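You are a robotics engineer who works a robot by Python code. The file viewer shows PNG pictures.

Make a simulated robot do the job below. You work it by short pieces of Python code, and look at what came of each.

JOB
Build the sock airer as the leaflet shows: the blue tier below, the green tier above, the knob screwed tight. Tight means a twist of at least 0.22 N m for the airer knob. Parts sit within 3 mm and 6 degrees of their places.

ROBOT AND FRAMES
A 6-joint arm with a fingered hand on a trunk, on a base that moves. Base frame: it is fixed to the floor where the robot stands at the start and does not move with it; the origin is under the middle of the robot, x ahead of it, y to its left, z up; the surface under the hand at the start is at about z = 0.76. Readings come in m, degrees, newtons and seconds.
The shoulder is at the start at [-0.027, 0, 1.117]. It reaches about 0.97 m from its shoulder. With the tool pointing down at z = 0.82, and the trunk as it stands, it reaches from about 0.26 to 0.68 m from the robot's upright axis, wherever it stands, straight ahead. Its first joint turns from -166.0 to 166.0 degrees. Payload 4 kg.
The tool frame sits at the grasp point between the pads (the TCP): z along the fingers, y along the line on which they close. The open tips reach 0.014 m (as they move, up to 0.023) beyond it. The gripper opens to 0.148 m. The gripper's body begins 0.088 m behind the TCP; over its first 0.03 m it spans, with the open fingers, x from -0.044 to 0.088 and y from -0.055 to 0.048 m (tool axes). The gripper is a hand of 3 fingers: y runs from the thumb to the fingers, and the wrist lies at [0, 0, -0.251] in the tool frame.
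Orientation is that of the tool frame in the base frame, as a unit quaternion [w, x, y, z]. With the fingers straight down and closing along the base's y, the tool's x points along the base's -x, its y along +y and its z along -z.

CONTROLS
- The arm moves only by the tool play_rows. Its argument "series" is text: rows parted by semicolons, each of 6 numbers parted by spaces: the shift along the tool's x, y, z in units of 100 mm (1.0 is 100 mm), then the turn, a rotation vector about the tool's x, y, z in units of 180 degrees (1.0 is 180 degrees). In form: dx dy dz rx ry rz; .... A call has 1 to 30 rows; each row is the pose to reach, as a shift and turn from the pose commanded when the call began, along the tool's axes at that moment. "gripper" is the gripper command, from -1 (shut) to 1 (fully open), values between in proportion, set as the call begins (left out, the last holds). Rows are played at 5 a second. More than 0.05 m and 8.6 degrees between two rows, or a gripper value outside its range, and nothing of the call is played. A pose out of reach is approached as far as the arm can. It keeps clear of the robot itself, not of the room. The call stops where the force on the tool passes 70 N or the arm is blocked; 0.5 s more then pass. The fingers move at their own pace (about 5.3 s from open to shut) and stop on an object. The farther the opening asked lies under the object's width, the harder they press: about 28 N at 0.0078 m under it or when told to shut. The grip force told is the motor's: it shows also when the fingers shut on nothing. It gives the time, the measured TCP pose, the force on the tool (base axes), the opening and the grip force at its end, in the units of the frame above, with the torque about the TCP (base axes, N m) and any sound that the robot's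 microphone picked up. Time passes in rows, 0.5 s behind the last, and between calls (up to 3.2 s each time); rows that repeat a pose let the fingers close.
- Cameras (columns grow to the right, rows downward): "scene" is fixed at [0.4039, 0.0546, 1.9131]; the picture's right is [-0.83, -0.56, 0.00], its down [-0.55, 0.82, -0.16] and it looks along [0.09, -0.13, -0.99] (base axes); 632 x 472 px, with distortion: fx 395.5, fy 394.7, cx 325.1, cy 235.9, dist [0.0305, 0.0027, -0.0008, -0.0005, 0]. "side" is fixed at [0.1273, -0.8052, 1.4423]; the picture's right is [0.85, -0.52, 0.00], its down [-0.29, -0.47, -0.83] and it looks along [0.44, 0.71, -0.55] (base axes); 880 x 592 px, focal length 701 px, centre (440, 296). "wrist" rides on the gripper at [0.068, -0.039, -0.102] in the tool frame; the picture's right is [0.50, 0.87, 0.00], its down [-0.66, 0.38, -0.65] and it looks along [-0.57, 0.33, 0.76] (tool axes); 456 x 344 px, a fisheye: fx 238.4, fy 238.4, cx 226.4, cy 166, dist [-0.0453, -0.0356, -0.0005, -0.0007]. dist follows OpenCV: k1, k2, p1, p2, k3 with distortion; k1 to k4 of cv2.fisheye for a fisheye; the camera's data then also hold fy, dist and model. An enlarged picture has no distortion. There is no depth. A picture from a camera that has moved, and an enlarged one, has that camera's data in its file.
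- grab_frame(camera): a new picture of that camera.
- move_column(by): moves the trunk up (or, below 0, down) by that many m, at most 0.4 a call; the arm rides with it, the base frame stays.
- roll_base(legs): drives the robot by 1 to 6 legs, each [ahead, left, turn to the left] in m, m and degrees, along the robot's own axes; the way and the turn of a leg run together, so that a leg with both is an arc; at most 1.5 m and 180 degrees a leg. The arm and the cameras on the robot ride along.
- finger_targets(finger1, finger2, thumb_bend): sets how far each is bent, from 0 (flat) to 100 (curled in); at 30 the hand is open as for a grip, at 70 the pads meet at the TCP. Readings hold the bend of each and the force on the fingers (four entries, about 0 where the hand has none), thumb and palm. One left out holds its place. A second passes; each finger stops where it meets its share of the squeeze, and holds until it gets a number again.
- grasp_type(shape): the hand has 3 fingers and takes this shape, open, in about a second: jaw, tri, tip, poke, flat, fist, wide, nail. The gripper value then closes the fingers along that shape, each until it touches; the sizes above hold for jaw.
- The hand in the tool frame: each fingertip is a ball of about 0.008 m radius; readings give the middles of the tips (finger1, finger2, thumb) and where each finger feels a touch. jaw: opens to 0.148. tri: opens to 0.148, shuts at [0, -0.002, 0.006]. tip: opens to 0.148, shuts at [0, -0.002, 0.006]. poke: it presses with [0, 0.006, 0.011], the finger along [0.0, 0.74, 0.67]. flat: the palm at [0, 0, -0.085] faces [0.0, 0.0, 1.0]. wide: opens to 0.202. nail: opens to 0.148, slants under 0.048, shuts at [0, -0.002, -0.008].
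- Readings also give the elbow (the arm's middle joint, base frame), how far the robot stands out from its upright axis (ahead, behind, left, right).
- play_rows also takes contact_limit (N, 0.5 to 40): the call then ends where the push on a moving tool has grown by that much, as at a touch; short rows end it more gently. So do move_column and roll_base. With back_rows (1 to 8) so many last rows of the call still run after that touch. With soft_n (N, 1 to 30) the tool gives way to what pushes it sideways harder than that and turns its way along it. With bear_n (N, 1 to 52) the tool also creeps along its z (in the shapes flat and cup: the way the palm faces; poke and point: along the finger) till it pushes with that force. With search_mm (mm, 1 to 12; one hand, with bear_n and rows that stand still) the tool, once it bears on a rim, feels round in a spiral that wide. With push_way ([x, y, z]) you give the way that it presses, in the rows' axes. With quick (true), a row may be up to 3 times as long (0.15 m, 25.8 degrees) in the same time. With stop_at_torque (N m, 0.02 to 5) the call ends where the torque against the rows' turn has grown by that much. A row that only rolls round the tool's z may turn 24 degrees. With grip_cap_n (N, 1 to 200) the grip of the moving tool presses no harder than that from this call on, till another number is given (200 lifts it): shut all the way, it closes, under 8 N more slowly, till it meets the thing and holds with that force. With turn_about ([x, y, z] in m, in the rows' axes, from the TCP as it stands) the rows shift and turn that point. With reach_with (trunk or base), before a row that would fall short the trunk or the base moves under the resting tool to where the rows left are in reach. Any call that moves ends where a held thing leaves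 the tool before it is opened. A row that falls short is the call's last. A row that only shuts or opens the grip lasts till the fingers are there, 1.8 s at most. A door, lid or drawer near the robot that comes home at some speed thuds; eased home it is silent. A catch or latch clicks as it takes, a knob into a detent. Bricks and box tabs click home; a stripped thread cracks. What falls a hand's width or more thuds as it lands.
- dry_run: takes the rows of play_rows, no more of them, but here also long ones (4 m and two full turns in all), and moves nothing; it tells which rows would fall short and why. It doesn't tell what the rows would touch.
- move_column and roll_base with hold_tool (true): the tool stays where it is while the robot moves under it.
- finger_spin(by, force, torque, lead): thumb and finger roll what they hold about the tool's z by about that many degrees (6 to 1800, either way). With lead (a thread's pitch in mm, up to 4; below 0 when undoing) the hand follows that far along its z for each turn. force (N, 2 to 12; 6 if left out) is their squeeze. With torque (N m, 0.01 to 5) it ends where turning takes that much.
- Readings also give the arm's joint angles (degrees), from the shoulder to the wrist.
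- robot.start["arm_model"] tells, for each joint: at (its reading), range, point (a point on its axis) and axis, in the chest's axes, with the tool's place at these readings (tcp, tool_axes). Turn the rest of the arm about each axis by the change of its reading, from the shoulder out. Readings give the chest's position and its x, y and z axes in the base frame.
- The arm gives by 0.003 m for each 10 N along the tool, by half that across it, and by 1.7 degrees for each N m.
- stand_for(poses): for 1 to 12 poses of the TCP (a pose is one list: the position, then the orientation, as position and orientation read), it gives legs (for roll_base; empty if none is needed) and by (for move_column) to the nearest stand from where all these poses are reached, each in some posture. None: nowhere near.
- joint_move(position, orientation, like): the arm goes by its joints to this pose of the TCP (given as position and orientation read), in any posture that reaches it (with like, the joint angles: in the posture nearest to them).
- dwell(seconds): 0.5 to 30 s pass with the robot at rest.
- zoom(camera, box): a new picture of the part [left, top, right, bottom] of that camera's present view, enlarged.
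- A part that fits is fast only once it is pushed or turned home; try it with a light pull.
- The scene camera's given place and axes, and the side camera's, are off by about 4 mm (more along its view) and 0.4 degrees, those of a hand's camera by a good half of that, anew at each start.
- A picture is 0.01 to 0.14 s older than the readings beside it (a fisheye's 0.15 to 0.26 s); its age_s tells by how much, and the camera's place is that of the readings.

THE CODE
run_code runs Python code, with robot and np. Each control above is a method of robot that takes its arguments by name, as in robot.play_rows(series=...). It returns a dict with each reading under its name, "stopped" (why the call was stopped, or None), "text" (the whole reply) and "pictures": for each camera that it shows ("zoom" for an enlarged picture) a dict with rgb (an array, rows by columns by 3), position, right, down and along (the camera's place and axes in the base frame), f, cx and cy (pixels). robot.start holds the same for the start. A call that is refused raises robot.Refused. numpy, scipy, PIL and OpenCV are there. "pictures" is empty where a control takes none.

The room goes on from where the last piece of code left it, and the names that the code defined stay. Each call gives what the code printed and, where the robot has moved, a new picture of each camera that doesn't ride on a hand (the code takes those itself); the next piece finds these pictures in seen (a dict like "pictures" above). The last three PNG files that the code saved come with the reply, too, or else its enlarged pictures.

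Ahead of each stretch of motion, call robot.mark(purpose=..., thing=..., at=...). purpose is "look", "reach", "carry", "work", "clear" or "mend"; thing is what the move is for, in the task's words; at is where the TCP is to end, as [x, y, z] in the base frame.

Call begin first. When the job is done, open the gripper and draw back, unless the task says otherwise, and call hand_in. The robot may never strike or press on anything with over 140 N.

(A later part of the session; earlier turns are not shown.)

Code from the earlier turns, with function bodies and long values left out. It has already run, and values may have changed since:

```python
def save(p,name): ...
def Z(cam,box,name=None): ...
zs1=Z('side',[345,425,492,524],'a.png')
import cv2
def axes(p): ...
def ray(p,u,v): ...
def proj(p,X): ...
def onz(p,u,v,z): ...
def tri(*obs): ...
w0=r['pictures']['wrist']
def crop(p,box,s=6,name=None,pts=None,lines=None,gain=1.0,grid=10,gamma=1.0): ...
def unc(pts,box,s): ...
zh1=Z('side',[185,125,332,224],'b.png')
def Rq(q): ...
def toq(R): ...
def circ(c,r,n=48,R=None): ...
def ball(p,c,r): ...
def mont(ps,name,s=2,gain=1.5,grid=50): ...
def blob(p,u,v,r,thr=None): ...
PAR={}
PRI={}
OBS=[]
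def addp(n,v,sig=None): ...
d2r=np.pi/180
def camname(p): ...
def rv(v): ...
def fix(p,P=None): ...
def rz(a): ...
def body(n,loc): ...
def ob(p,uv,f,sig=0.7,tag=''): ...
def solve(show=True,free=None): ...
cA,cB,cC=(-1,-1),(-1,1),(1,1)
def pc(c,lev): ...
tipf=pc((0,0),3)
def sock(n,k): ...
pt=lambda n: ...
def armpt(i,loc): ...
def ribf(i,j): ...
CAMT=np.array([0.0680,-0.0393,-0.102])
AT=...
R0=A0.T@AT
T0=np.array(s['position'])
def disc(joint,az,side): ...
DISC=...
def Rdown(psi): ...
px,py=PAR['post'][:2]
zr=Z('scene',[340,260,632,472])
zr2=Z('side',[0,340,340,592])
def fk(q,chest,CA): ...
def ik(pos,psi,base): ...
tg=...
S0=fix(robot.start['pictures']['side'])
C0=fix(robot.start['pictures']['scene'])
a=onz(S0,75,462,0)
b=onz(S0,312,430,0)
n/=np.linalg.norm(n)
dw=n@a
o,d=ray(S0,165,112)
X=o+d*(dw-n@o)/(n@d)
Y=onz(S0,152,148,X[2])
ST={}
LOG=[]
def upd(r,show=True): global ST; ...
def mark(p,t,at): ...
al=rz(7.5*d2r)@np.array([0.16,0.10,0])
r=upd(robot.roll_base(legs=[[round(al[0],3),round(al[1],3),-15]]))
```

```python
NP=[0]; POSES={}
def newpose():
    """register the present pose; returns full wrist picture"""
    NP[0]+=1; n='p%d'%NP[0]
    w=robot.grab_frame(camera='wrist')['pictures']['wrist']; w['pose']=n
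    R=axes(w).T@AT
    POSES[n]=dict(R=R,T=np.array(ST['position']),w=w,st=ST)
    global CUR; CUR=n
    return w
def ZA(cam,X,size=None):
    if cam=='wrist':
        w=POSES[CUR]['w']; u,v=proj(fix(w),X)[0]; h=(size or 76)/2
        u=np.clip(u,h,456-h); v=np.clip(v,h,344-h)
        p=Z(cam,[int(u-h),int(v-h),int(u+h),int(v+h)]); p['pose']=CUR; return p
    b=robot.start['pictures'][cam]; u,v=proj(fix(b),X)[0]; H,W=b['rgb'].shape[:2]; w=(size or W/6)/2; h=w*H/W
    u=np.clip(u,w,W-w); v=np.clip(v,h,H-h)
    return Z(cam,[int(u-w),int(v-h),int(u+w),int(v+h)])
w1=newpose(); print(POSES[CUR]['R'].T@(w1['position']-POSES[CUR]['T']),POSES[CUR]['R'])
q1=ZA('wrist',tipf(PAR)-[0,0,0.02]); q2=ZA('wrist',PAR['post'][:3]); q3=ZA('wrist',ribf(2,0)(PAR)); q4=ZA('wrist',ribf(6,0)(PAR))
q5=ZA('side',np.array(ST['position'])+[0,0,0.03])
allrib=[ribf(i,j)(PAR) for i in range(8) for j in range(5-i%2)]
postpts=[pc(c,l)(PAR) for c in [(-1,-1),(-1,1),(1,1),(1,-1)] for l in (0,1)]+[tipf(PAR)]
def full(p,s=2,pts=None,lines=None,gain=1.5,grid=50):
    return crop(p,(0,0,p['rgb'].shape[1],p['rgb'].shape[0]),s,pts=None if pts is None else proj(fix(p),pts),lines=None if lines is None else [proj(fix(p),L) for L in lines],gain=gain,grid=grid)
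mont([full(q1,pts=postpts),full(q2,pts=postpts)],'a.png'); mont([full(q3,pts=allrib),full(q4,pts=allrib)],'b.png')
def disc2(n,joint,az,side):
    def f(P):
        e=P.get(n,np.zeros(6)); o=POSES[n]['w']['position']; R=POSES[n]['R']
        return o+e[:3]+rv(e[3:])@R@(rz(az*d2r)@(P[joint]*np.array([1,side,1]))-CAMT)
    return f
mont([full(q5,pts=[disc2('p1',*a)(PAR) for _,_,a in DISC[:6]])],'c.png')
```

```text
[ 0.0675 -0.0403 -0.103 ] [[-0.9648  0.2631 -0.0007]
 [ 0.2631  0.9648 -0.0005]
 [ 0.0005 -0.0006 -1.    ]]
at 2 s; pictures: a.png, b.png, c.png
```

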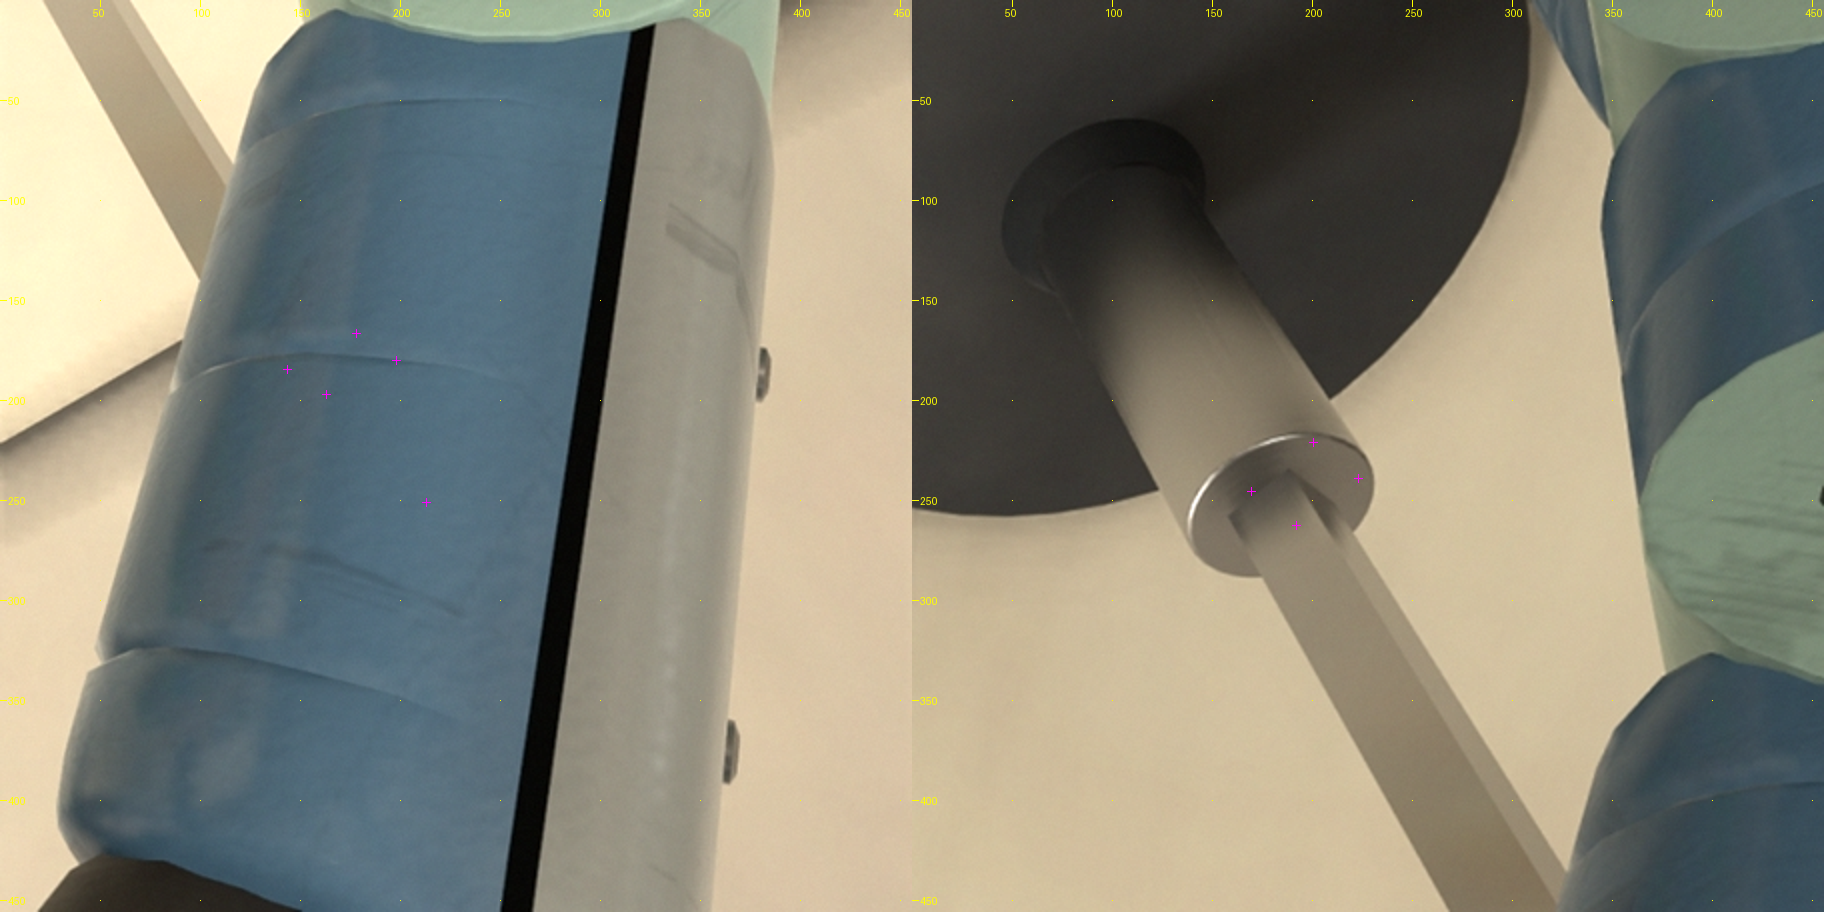

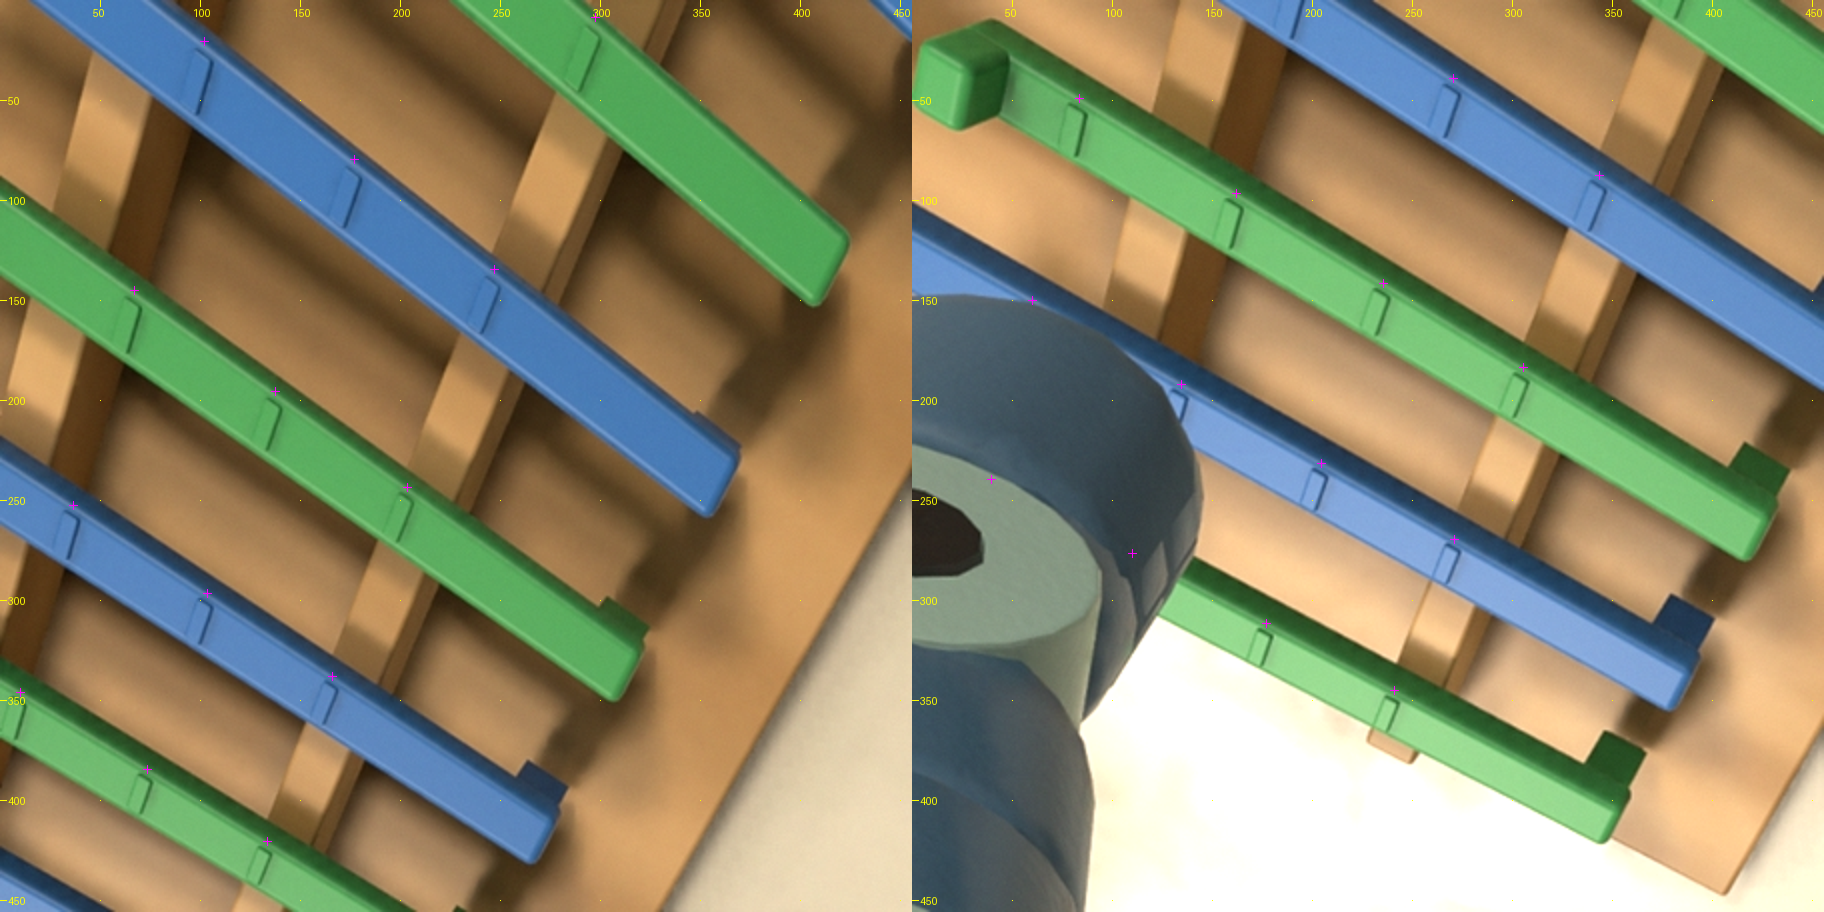

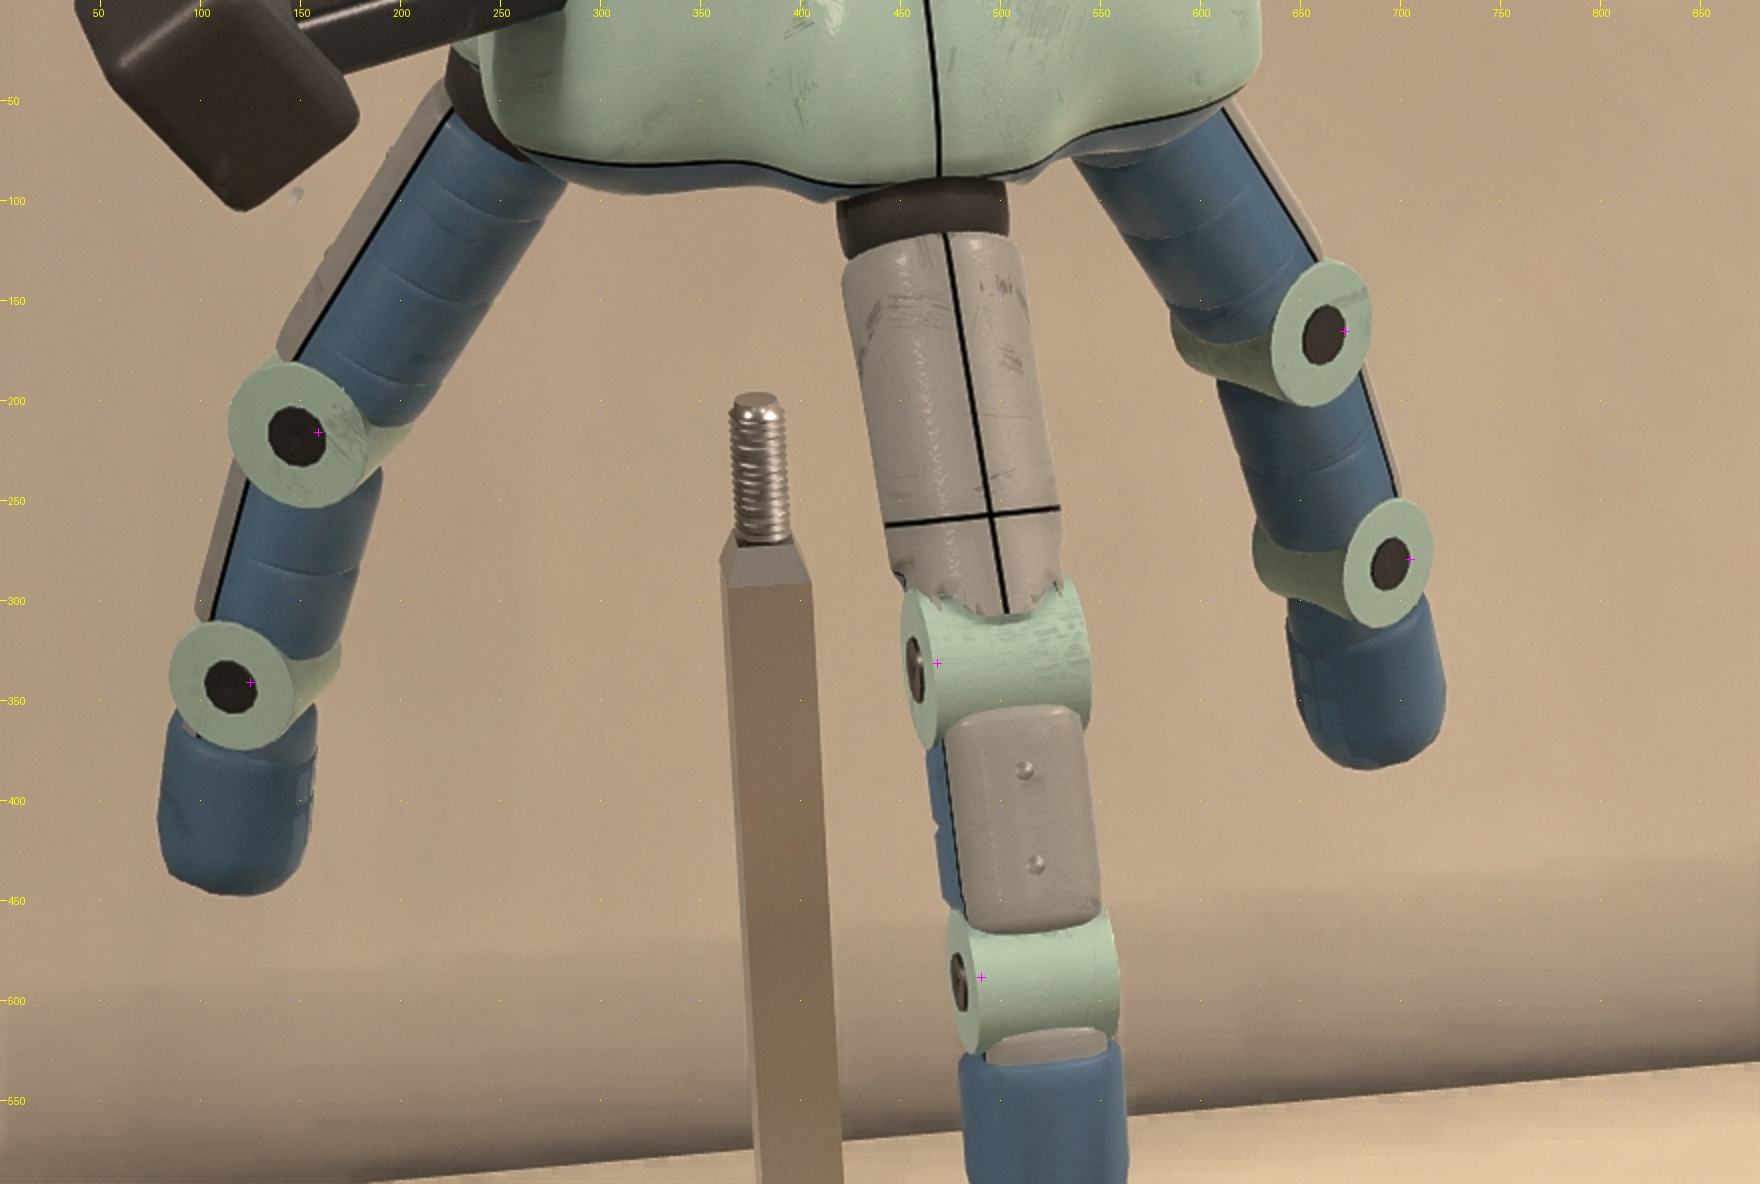

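```python
g=robot.grab_frame(camera='wrist'); print({k:v for k,v in g.items() if k!='pictures'}, g['pictures']['wrist']['position'], w1['position'])
POSES['p0']=dict(R=R0,T=T0,w=w0)
OBS[:]=[o for o in OBS if o[4]!='disc']
for p,uv,a in DISC: ob(p,uv,disc2('p0',*a),1.5 if p is zh1 else 4,'disc')
PRI['p0']=(np.zeros(6),np.array([.004,.004,.001,.15*d2r,.15*d2r,.5*d2r]))
PS=[.0007]*3+[.12*d2r]*3
addp('p1',np.zeros(6),PS)
def ribs(p,D,off=(0,0),s_=2):
    for i,L in D.items():
        for j,q in enumerate(L):
            if q: ob(p,unc([q],off,s_)[0],ribf(i,j),0.8,'arm%d'%i)
ribs(q3,{1:[(582,59)],2:[(484,304),(345,196),(196,81)],3:[(398,515),(267,423),(126,324)],4:[(325,703),(199,621),(66,534)],5:[(259,865),(140,794)]})
ribs(q4,{4:[(1591,205),(1446,110)],5:[(1515,394),(1376,311),(1229,223),(1073,129)],6:[(1447,563),(1314,490)],7:[(1386,714),(1260,648)]},(-456,0))
ob(q2,unc([(1228,517)],(-456,0),2)[0],pc(cA,0),1,'post'); ob(q2,unc([(1289,469)],(-456,0),2)[0],pc(cB,0),1,'post')
for (u,v,r_),(_,_,a) in zip([(148,218,20),(115,343,18),(458,335,20),(480,491,18),(662,167,20),(695,282,18)],DISC):
    b=blob(q5,u,v,r_); print(b); ob(q5,b[:2],disc2('p1',*a),1.5,'disc')
solve()
```

```text
{'stopped': None, 'text': 'taken', 'taken': ''} [0.481  0.0194 1.1567] [0.481  0.0194 1.1567]
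(np.float64(147.9823269513991), np.float64(218.02503681885125), np.int64(679))
(np.float64(114.851376146789), np.float64(343.19633027522934), np.int64(545))
(np.float64(457.110599078341), np.float64(334.70506912442397), np.int64(217))
(np.float64(479.18716577540107), np.float64(490.7967914438503), np.int64(187))
(np.float64(661.376953125), np.float64(167.16015625), np.int64(512))
(np.float64(694.468982630273), np.float64(281.6228287841191), np.int64(403))
rms 0.34434076531133523
scene [-0.0045 -0.0034 -0.0037 -0.0034 -0.0057  0.0003] +- [0.0021 0.0015 0.0037 0.0012 0.0017 0.0025]
side [ 0.0017 -0.0027  0.0051 -0.0022  0.0077  0.0031] +- [0.0025 0.0027 0.004  0.0018 0.0022 0.0015]
wrist [ 0.0003 -0.0014  0.0008  0.0008  0.0052  0.0004] +- [0.0004 0.0015 0.0017 0.0016 0.0024 0.0018]
post [0.6358 0.229  0.8804 1.1976] +- [0.0011 0.0014 0.0028 0.0116]
postdim [0.006  0.131  0.136  0.1557 0.004 ] +- [0.0001 0.0006 0.0006 0.0007 0.0001]
hubB [ 0.4438 -0.3272  0.7968  0.937 ] +- [0.0013 0.0018 0.0028 0.0036]
hubG [ 0.3707 -0.2926  0.7968  0.5401] +- [0.0014 0.0017 0.0028 0.0036]
hubr [0.0194] +- [0.0001]
knob [ 0.4154 -0.2351  0.8006] +- [0.0012 0.0015 0.0028]
spacer [ 0.5267 -0.3605  0.8406] +- [0.0013 0.0019 0.0027]
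armz [0.8035] +- [0.003]
rib [0.0249] +- [0.0001]
arm0 [ 0.4448 -0.0244 -1.9126] +- [0.001  0.001  0.0045]
arm1 [ 0.4807 -0.0376 -1.9182] +- [0.0009 0.001  0.0049]
arm2 [ 0.5163 -0.0505 -1.917 ] +- [0.0009 0.001  0.004 ]
arm3 [ 0.552  -0.0633 -1.9165] +- [0.0009 0.001  0.0046]
arm4 [ 0.5877 -0.076  -1.9184] +- [0.0009 0.0011 0.0042]
arm5 [ 0.6232 -0.0888 -1.915 ] +- [0.001  0.0011 0.0046]
arm6 [ 0.6589 -0.1017 -1.9169] +- [0.0011 0.0012 0.0049]
arm7 [ 0.6945 -0.1145 -1.9145] +- [0.0012 0.0013 0.007 ]
pip [ 0.0661  0.009  -0.0474] +- [0.0003 0.0003 0.0022]
dip [ 0.0777  0.0081 -0.0155] +- [0.0004 0.0003 0.0022]
p0 [ 0.0032 -0.0004  0.0005 -0.0001 -0.0014 -0.0009] +- [0.001  0.001  0.0006 0.0017 0.0016 0.0021]
p1 [-0.0003 -0.     -0.0004  0.0005  0.0013  0.0002] +- [0.0007 0.0007 0.0006 0.0016 0.0014 0.0019]
at 2 s; pictures: none, as the robot has not moved
```

```python
def psi_of(r):
    R=Rq(r['orientation']).as_matrix(); return (np.degrees(np.arctan2(R[1,0],R[0,0]))+75)%360-75
CMD=dict(p=np.array(ST['position'],float),psi=psi_of(ST))
def G(gap): return float(np.clip(gap/0.074-1,-1,1))
def plan(wps,v=0.045,w=8.0,blend=0.05,ramp=2.5):
    """wps: list of [x,y,z,psi]; rounded corners, eased ends"""
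    W=np.array([list(CMD['p'])+[CMD['psi']]]+[list(q) for q in wps],float); P=[W[0]]
    for i in range(1,len(W)-1):
        l0=np.linalg.norm((W[i]-W[i-1])[:3]); l1=np.linalg.norm((W[i+1]-W[i])[:3])
        a=W[i]+(W[i-1]-W[i])*min(0.5,blend/max(l0,1e-6)); b=W[i]+(W[i+1]-W[i])*min(0.5,blend/max(l1,1e-6))
        for t in np.linspace(0,1,25): P.append((1-t)**2*a+2*t*(1-t)*W[i]+t*t*b)
    P.append(W[-1]); P=np.array(P); D=np.diff(P,axis=0)
    c=np.r_[0,np.cumsum(np.maximum(np.linalg.norm(D[:,:3],axis=1)/v,np.abs(D[:,3])/w)+1e-9)]
    for n in range(1,200):
        k=np.arange(n); st=np.minimum(1,np.minimum(k+1,n-k)/(ramp+0.5))
        if st.sum()>=c[-1]: break
    u=np.cumsum(st)/st.sum()*c[-1]
    return np.array([np.interp(u,c,P[:,j]) for j in range(4)]).T
def series(rows):
    R=Rdown(CMD['psi']).as_matrix()
    return '; '.join('%.5f %.5f %.5f 0 0 %.6f'%(*(R.T@(np.array(q[:3])-CMD['p'])*10),-(q[3]-CMD['psi'])/180) for q in rows)
def play(rows,gap=None,show=True,**kw):
    rows=np.array(rows,float); assert len(rows)<=30,len(rows)
    if gap is not None: kw['gripper']=G(gap)
    r=robot.play_rows(series=series(rows),**kw)
    if r['stopped'] or any(k in kw for k in ('bear_n','soft_n')): CMD.update(p=np.array(r['position'],float),psi=psi_of(r))
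    else: CMD.update(p=rows[-1,:3].copy(),psi=rows[-1,3])
    upd(r,show)
    if show: print('    meas-cmd mm',(np.array(r['position'])-CMD['p'])*1000,'J',r['joint angles'],'chest z',r['chest position'][2])
    return r
def go(wps,gap=None,v=0.045,w=8.0,blend=0.05,hold=0,ramp=2.5,**kw):
    rows=plan(wps,v,w,blend,ramp); rows=np.vstack([rows]+[rows[-1:]]*hold); return play(rows,gap,**kw)
def here(dx=0,dy=0,dz=0,dpsi=0): return [CMD['p'][0]+dx,CMD['p'][1]+dy,CMD['p'][2]+dz,CMD['psi']+dpsi]
hb=PAR['hubB']
wps=[[hb[0]+0.005,hb[1]+0.02,0.90,102],[hb[0],hb[1],0.845,100]]
rows=plan(wps); print(len(rows)); print(robot.dry_run(series=series(rows))['text'])
mark('reach','blue hub',[hb[0],hb[1],0.803])
r=play(rows,gap=0.078); print(r['fingertips'],r['bend'],list(r['pictures']))
```

```text
12
every row is in reach
fingertips at the last pose, as now bent (base frame): [[0.471, -0.25, 0.839], [0.495, -0.39, 0.839], [0.362, -0.341, 0.839]]
t 4.9 pos [0.4432, -0.3252, 0.8449] psi 99.98 zax [-0.0013 -0.0015 -1.    ] F [0.5, -0.3, -0.1] T [0.01, 0.03, -0.03] gap 0.0776 gf 0.0 stop None
    {"joints allow a turn about the tool's z of": [240.0, -100.0]}
    meas-cmd mm [-0.625   2.0329 -0.1   ] J [39.6, 39.4, 0.0, 98.1, 8.5, 36.6, -71.5] chest z 1.1211
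[[0.0401, 0.0232, 0.0055], [-0.0391, 0.0238, 0.0057], [0.0007, -0.0469, 0.0063]] [49.0, 49.0, 49.0] []
at 5 s; pictures: scene, side
```

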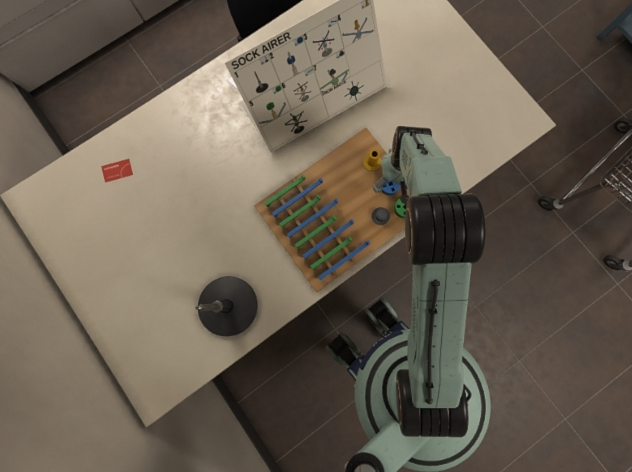

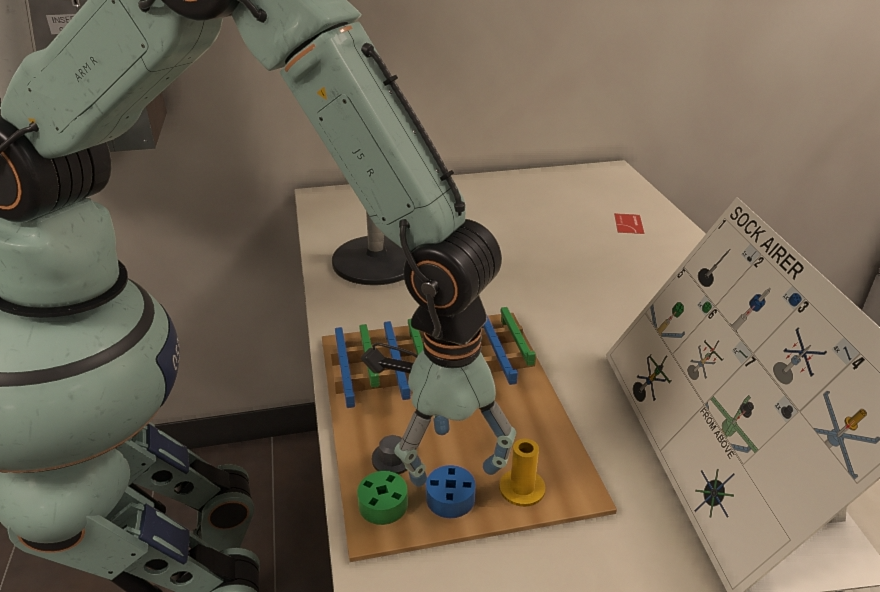

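```python
def camchk():
    w=POSES[CUR]['w'];R=POSES[CUR]['R']; T=w['position']-R@CAMT
    print(CUR,'tcp by cam',T,'reading',POSES[CUR]['T'],'cmd',CMD['p'],'zax',R[:,2],'psi',np.degrees(np.arctan2(R[1,0],R[0,0])))
w2=newpose(); camchk()
def hubmodel(c,yaw,green=False,R=None):
    M=rz(yaw) if R is None else R; c=np.array(c[:3]); L=[]
    sq=lambda a,b:np.array([[a,b,0],[-a,b,0],[-a,-b,0],[a,-b,0],[a,b,0]],float)
    L.append(c+(M@rz(np.pi/4 if green else 0)@sq(.0062,.0062).T).T)
    for k in range(4): L.append(c+(M@rz(k*np.pi/2)@(sq(.0052,.0042)+[PAR['hubr'][0],0,0]).T).T)
    L.append(c+(M@circ([0,0,0],0.029).T).T); return L
q1=ZA('wrist',PAR['hubB'][:3],100); q2=ZA('wrist',PAR['hubG'][:3],90); q3=ZA('wrist',PAR['spacer'][:3]); q5=ZA('side',np.array(ST['position'])+[0,0,0.0])
HM=hubmodel(PAR['hubB'],PAR['hubB'][3])+hubmodel(PAR['hubG'],PAR['hubG'][3],True)
mont([full(q1,lines=HM),full(q2,lines=HM)],'a.png'); mont([full(w2),full(q3,pts=[PAR['spacer']])],'b.png'); mont([full(q5)],'c.png')
```

```text
p2 tcp by cam [ 0.4433 -0.3261  0.8457] reading [ 0.4432 -0.3252  0.8449] cmd [ 0.4438 -0.3272  0.845 ] zax [-0.002  -0.0001 -1.    ] psi 100.12359404518311
at 5 s; pictures: a.png, b.png, c.png
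```

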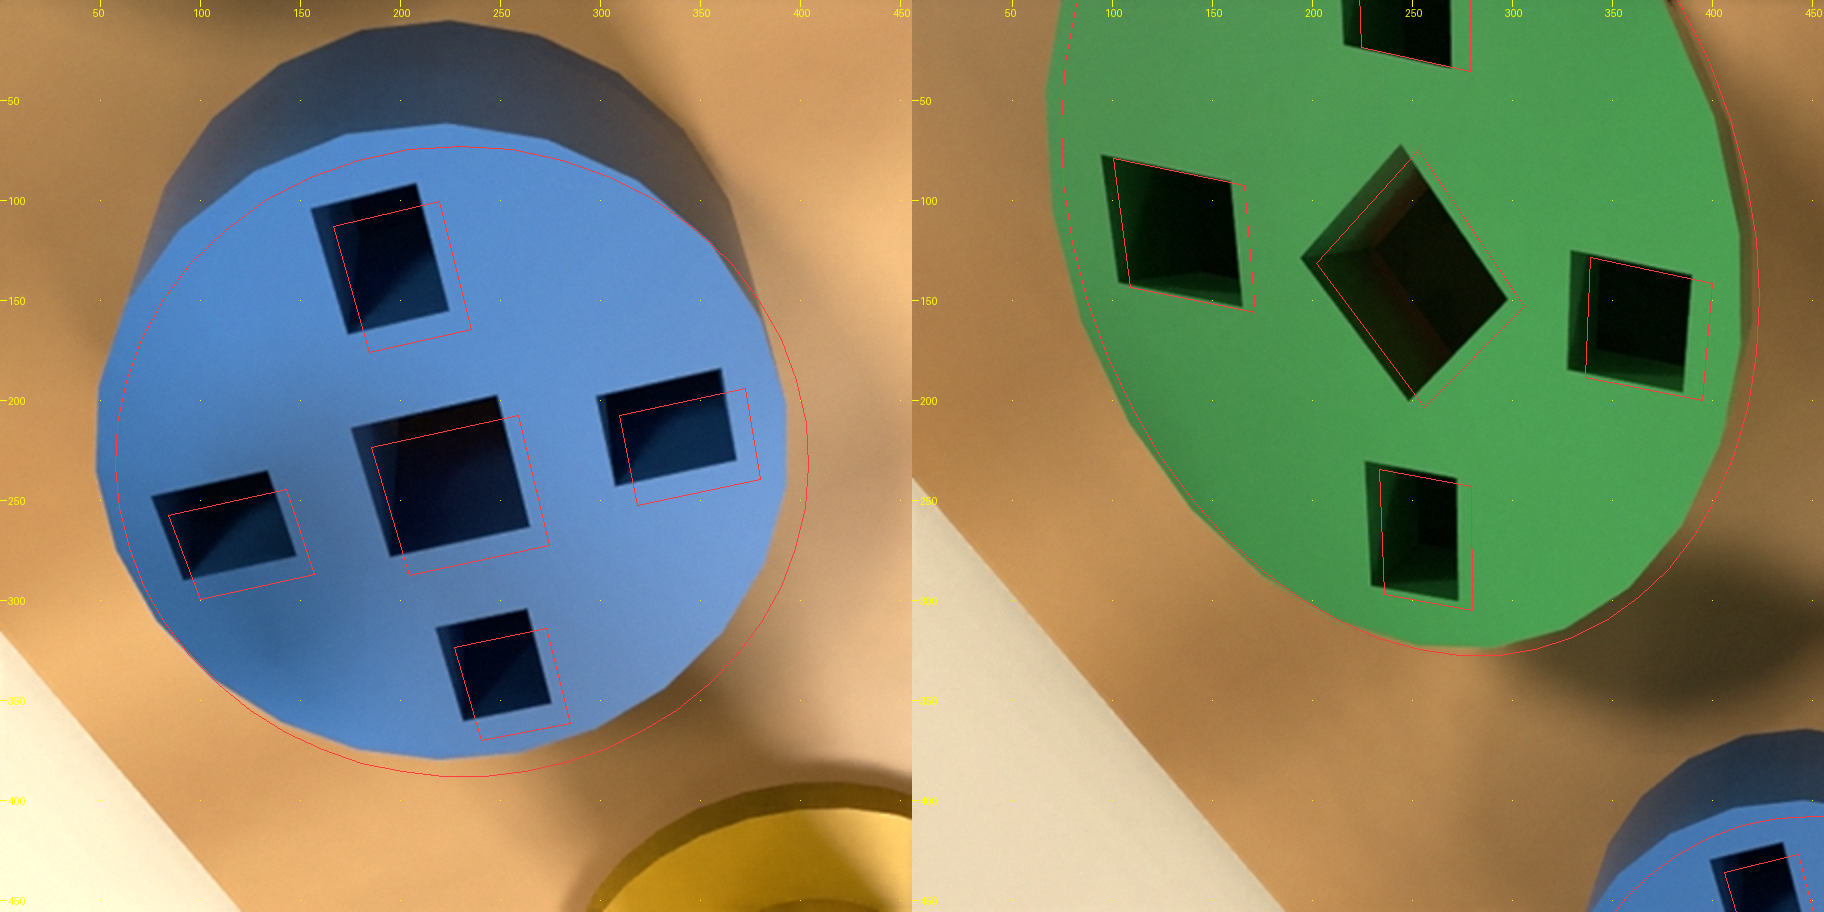

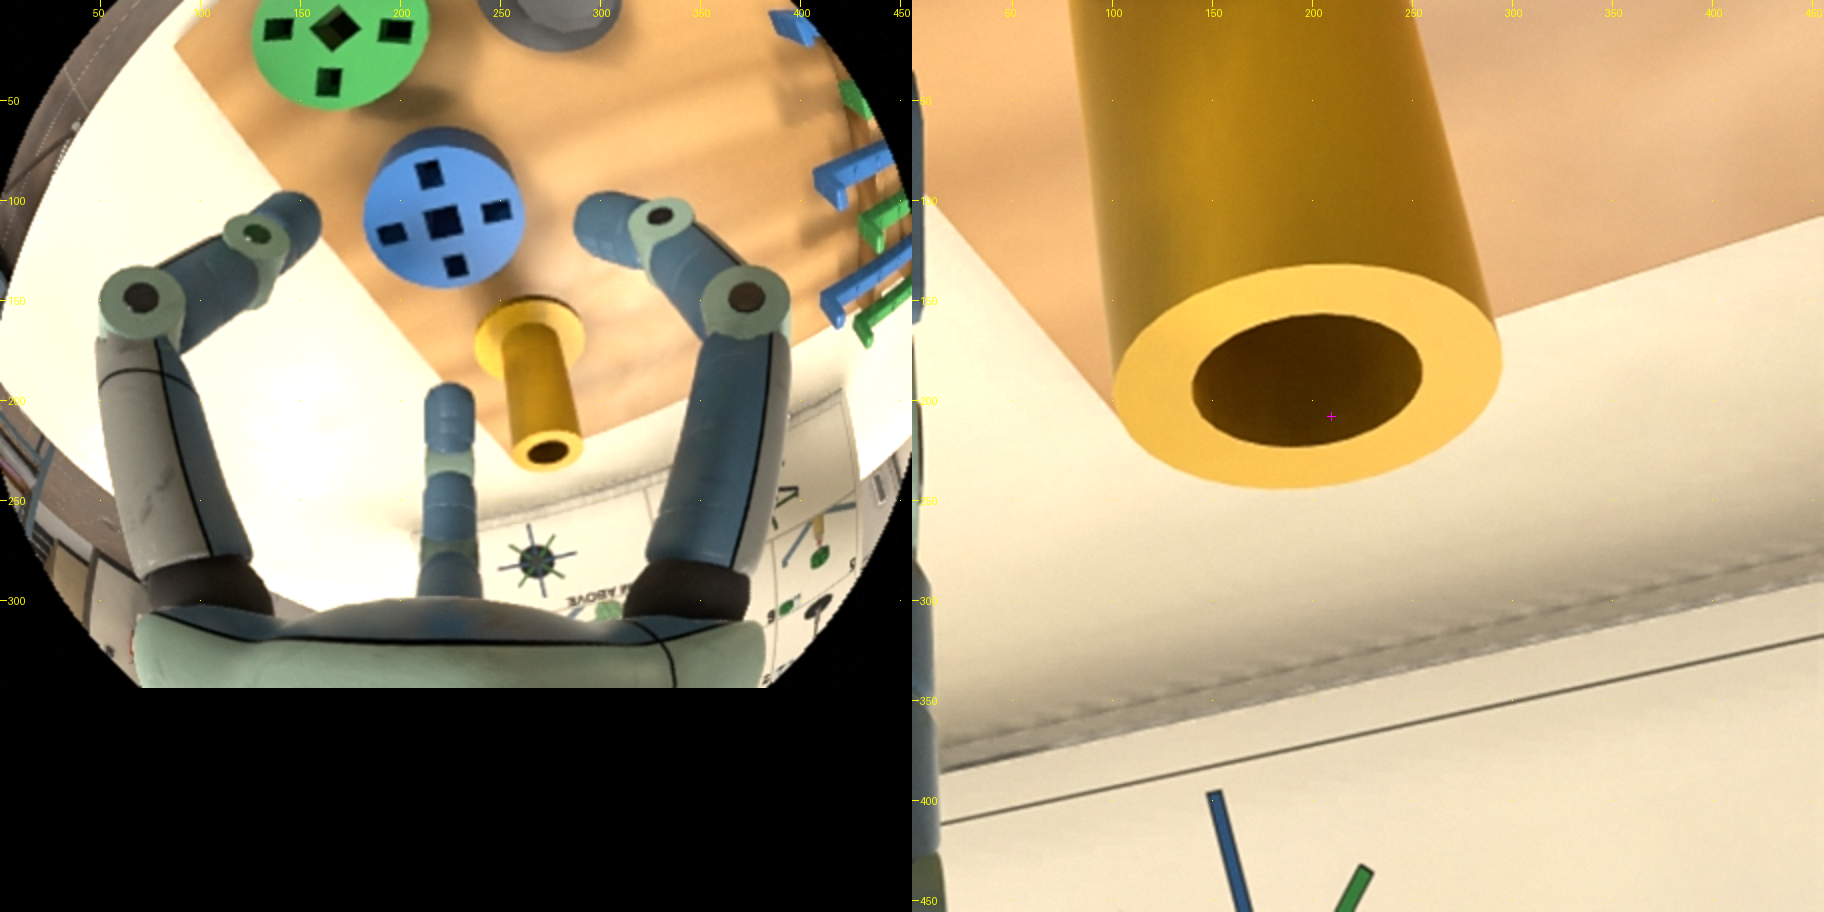

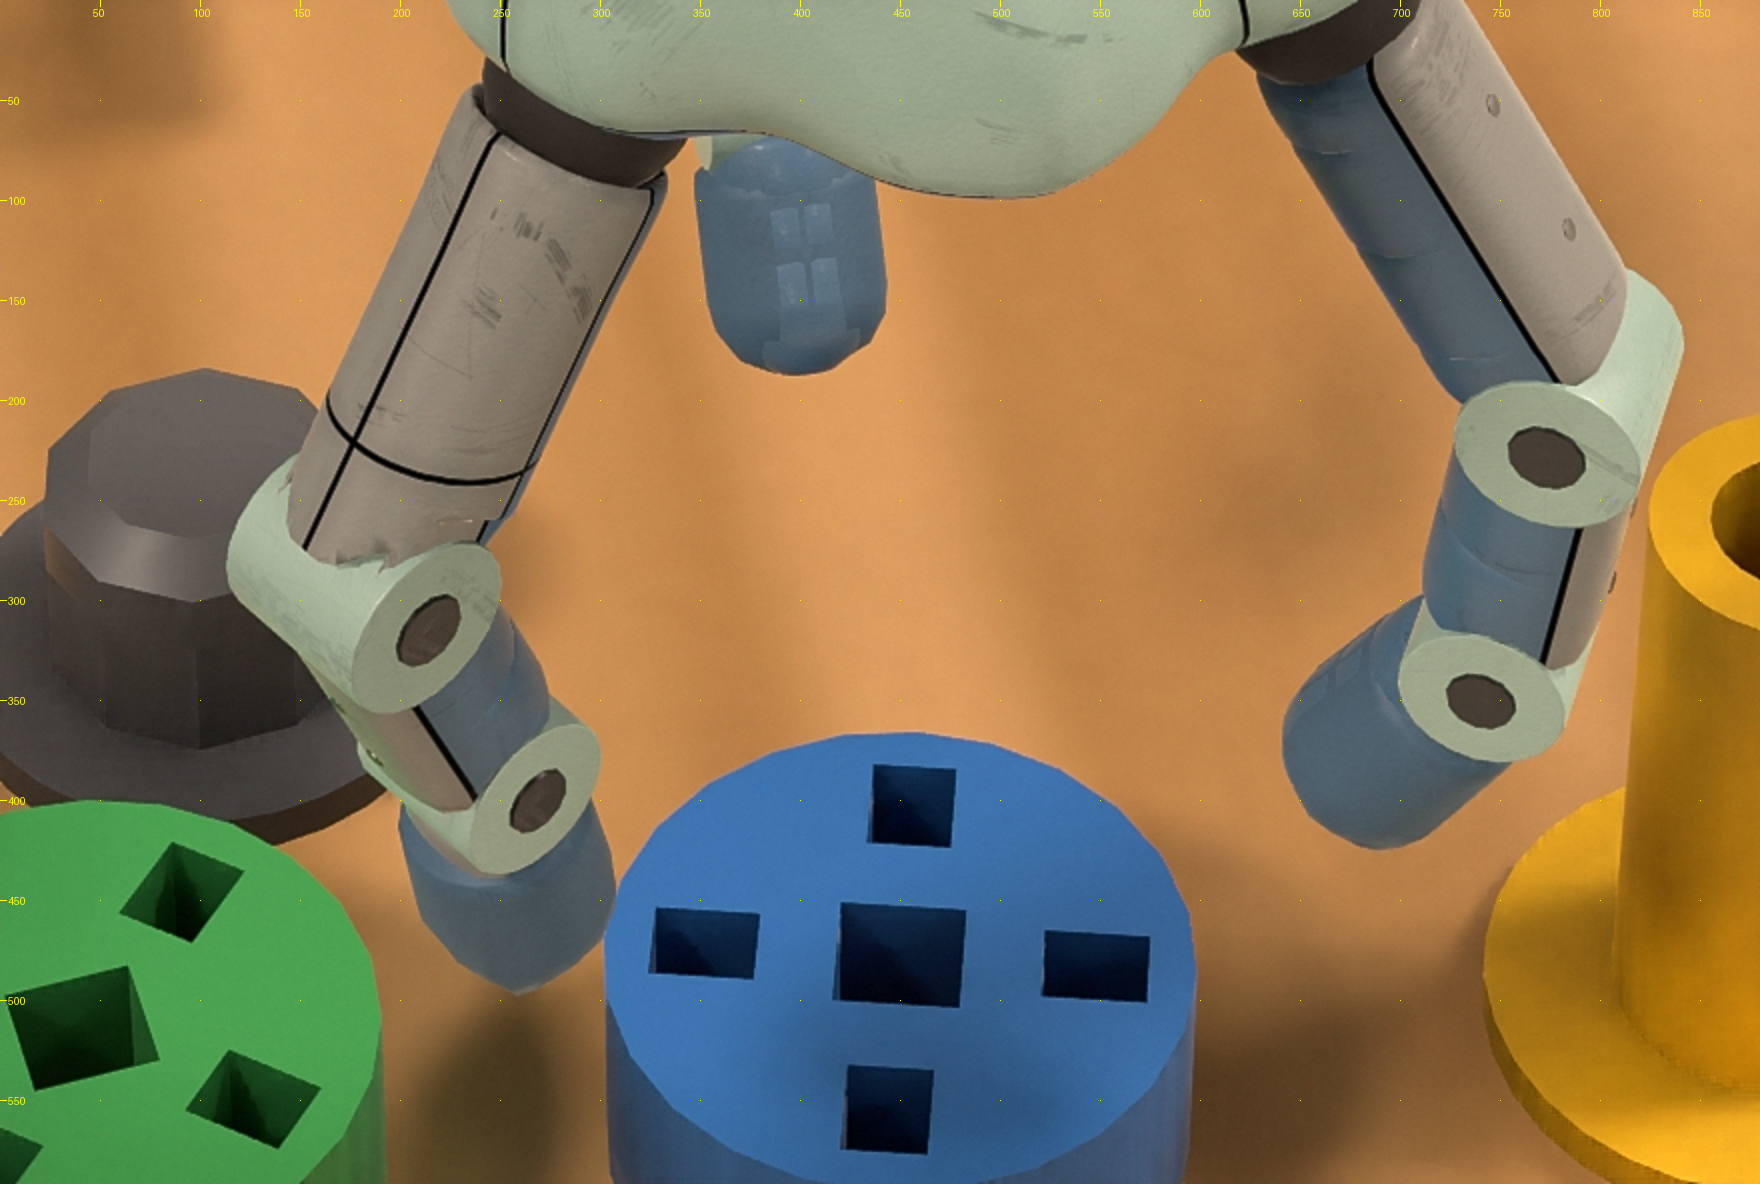

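```python
from scipy.ndimage import map_coordinates, gaussian_filter
def chan(p):
    if '_g' not in p: p['_g']=gaussian_filter(np.asarray(p['rgb']).astype(float),(0.7,0.7,0))
    return p['_g']
def samp(p,U):
    g=chan(p); return np.stack([map_coordinates(g[:,:,c],[U[...,1],U[...,0]],order=1,mode='nearest') for c in range(3)],-1)
def edgepts(p,a,b,rng=4,n=15,lo=0.15,hi=0.85,fn=None):
    a=np.array(a,float);b=np.array(b,float);d=(b-a)/np.linalg.norm(b-a);nr=np.array([-d[1],d[0]]); off=np.arange(-rng,rng+.01,0.25); out=[]
    H,W=p['rgb'].shape[:2]
    for t in np.linspace(lo,hi,n):
        c=a+t*(b-a)
        if not(2<c[0]<W-3 and 2<c[1]<H-3): continue
        S=samp(p,c+off[:,None]*nr); g=np.linalg.norm(S[4:]-S[:-4],axis=1) if fn is None else fn(S[4:])-fn(S[:-4])
        k=np.argmax(g); sl=slice(max(k-4,0),k+5); wv=np.clip(g[sl]-0.6*g[k],0,None)+1e-9; out.append(c+nr*(off[2:-2][sl]@wv/wv.sum()))
    return np.array(out)
def fitline(P):
    v=cv2.fitLine(np.float32(P),cv2.DIST_HUBER,0.3,0.01,0.01).ravel(); n=np.array([-v[1],v[0]],float); return np.r_[n,-n@v[2:]]
def quad(p,Q,rng=4):
    Q=np.array(Q,float)
    for it in range(2):
        L=[fitline(edgepts(p,Q[i-1],Q[i],rng if it==0 else 2)) for i in range(4)]
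        Q=np.array([(lambda x:x[:2]/x[2])(np.cross(L[i],L[(i+1)%4])) for i in range(4)])
    return Q
def hubloc(green):
    sq=lambda a,b:np.array([[a,b,0],[-a,b,0],[-a,-b,0],[a,-b,0]],float)
    return [(rz(np.pi/4 if green else 0)@sq(.0062,.0062).T).T]+[(rz(k*np.pi/2)@(sq(.0052,.0042)+[PAR['hubr'][0],0,0]).T).T for k in range(4)]
def qcent(Q):
    h=np.c_[Q,np.ones(4)]; x=np.cross(np.cross(h[0],h[2]),np.cross(h[1],h[3])); return x[:2]/x[2]
def hubquads(p,c,yaw,green,which=range(5),search=40):
    pf=fix(p); Qs={k:proj(pf,np.array(c[:3])+(rz(yaw)@hubloc(green)[k].T).T) for k in which}
    ins=np.vstack([Q.mean(0)+(Q*t+np.roll(Q,1,0)*(1-t)-Q.mean(0))*0.85 for Q in Qs.values() for t in (.2,.5,.8)]); outs=np.vstack([Q.mean(0)+(Q*t+np.roll(Q,1,0)*(1-t)-Q.mean(0))*1.15 for Q in Qs.values() for t in (.2,.5,.8)])
    D=np.stack(np.meshgrid(np.arange(-search,search+1),np.arange(-search,search+1)),-1).reshape(-1,1,2); ch=1 if green else 2
    sc=(samp(p,outs+D)[...,ch]-samp(p,ins+D)[...,ch]).mean(1); d=D[np.argmax(sc),0]
    return {k:quad(p,Q+d) for k,Q in Qs.items()},d
def addhub(p,n,green,which=range(5),sig=0.6):
    Qs,d=hubquads(p,PAR[n],PAR[n][3],green,which); print(n,'shift',d)
    for k,Q in Qs.items(): ob(p,qcent(Q),body(n,[0,0,0]) if k==0 else sock(n,k-1),sig,n)
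    return Qs
addp('p2',np.zeros(6),PS)
addhub(q1,'hubB',False); 
vis=[k for k in range(5) if proj(fix(q2),PAR['hubG'][:3]+(rz(PAR['hubG'][3])@hubloc(True)[k].T).T)[:,1].min()>10]; addhub(q2,'hubG',True,vis)
ob(q3,unc([(1307,381.5)],(-456,0),2)[0],pt('spacer'),1.5,'sp')
addp('pip2',[0.063,0.009,-0.046],[.01,.0003,.01]); addp('dip2',[0.057,0.0081,-0.012],[.01,.0003,.01])
for (u,v,r_),a in [((214,315,22),('pip2',-90,-1)),((269,400,20),('dip2',-90,-1)),((773,229,23),('pip2',150,1)),((740,350,22),('dip2',150,1))]:
    b=blob(q5,u,v,r_); print(b); ob(q5,b[:2],disc2('p2',*a),1.5,'disc')
wp=dict(w2); wp.pop('dist'); wp.pop('fy')
def pin(w,u,v):
    o,d=ray(w,u,v); c=axes(w)@d; return (w['cx']+w['f']*c[0]/c[2],w['cy']+w['f']*c[1]/c[2])
for uv,a in [((141,297),('pip2',-90,1)),((257,234),('dip2',-90,1)),((746,297),('pip2',30,-1)),((660,216),('dip2',30,-1))]:
    uv=unc([uv],(0,0),2)[0]
    if a[0]=='pip2' or a[1]==30: ob(wp,pin(w2,*uv),disc2('p2',*a),2,'disc')
solve(['scene','side','wrist','post','postdim','hubB','hubG','hubr','knob','spacer','armz','rib','p0','p1','p2','pip2','dip2'])
# hub height
pf=fix(zs1); c=PAR['hubB']
for h in (0.026,0.028,0.030): print(h,proj(pf,circ(c[:3]-[0,0,h],0.029))[:,1].max(),proj(pf,circ(c[:3],0.029))[:,1].max())
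crop(zs1,(560,440,720,580),5,'a.png',gain=1.8)
```

```text
hubB shift [-10 -11]
hubG shift [-8 -5]
(np.float64(213.93459119496856), np.float64(314.9459119496855), np.int64(795))
(np.float64(268.5702479338843), np.float64(400.1785123966942), np.int64(605))
(np.float64(772.7775401069518), np.float64(228.4), np.int64(935))
(np.float64(739.931787175989), np.float64(350.1568894952251), np.int64(733))
rms 1.1221845394334065
  out side disc [268.5702 400.1785] [-19.0866  15.0028]
  out side disc [772.7775 228.4   ] [ 6.8376 -1.0422]
  out side disc [739.9318 350.1569] [ -4.5821 -12.1654]
  out wrist disc [ 35.4213 144.2909] [ 6.6276 -2.5026]
scene [-0.0038 -0.0026 -0.0066 -0.0034 -0.0059 -0.0003] +- [0.0019 0.0014 0.0029 0.0012 0.0016 0.002 ]
side [ 0.0025 -0.0008  0.002  -0.0016  0.0064  0.0032] +- [0.0017 0.0021 0.0023 0.0016 0.0019 0.0012]
wrist [ 0.0008 -0.0015  0.0005  0.      0.0052  0.0001] +- [0.0004 0.0014 0.0016 0.0015 0.002  0.0016]
post [0.6355 0.2307 0.8789 1.1974] +- [0.0011 0.0012 0.0024 0.0115]
postdim [0.006  0.1315 0.1366 0.1563 0.004 ] +- [0.0001 0.0004 0.0004 0.0005 0.0001]
hubB [ 0.4431 -0.328   0.7947  0.9378] +- [0.0007 0.0007 0.0022 0.0027]
hubG [ 0.3697 -0.2933  0.7947  0.5413] +- [0.0008 0.0007 0.0022 0.0027]
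hubr [0.0195] +- [0.0001]
knob [ 0.4145 -0.2356  0.7986] +- [0.0007 0.0007 0.0023]
spacer [ 0.5264 -0.3614  0.8385] +- [0.0008 0.0008 0.0022]
armz [0.8016] +- [0.0025]
rib [0.025] +- [0.0001]
p0 [ 0.0021  0.     -0.0001 -0.0004 -0.001  -0.0007] +- [0.0008 0.0009 0.0006 0.0016 0.0015 0.0018]
p1 [-0.0009  0.0002 -0.0009  0.0007  0.0016  0.0006] +- [0.0007 0.0006 0.0006 0.0015 0.0014 0.0016]
p2 [ 0.0005 -0.0002  0.0008  0.0006 -0.0008 -0.0025] +- [0.0007 0.0006 0.0007 0.0019 0.0018 0.0017]
pip2 [ 0.0646  0.0088 -0.0445] +- [0.0004 0.0003 0.0021]
dip2 [ 0.0579  0.0088 -0.0138] +- [0.0006 0.0005 0.0026]
0.026 556.6725560722597 468.15274983298843
0.028 563.3536560152401 468.15274983298843
0.03 570.0168221442788 468.15274983298843
at 5 s; pictures: a.png
```

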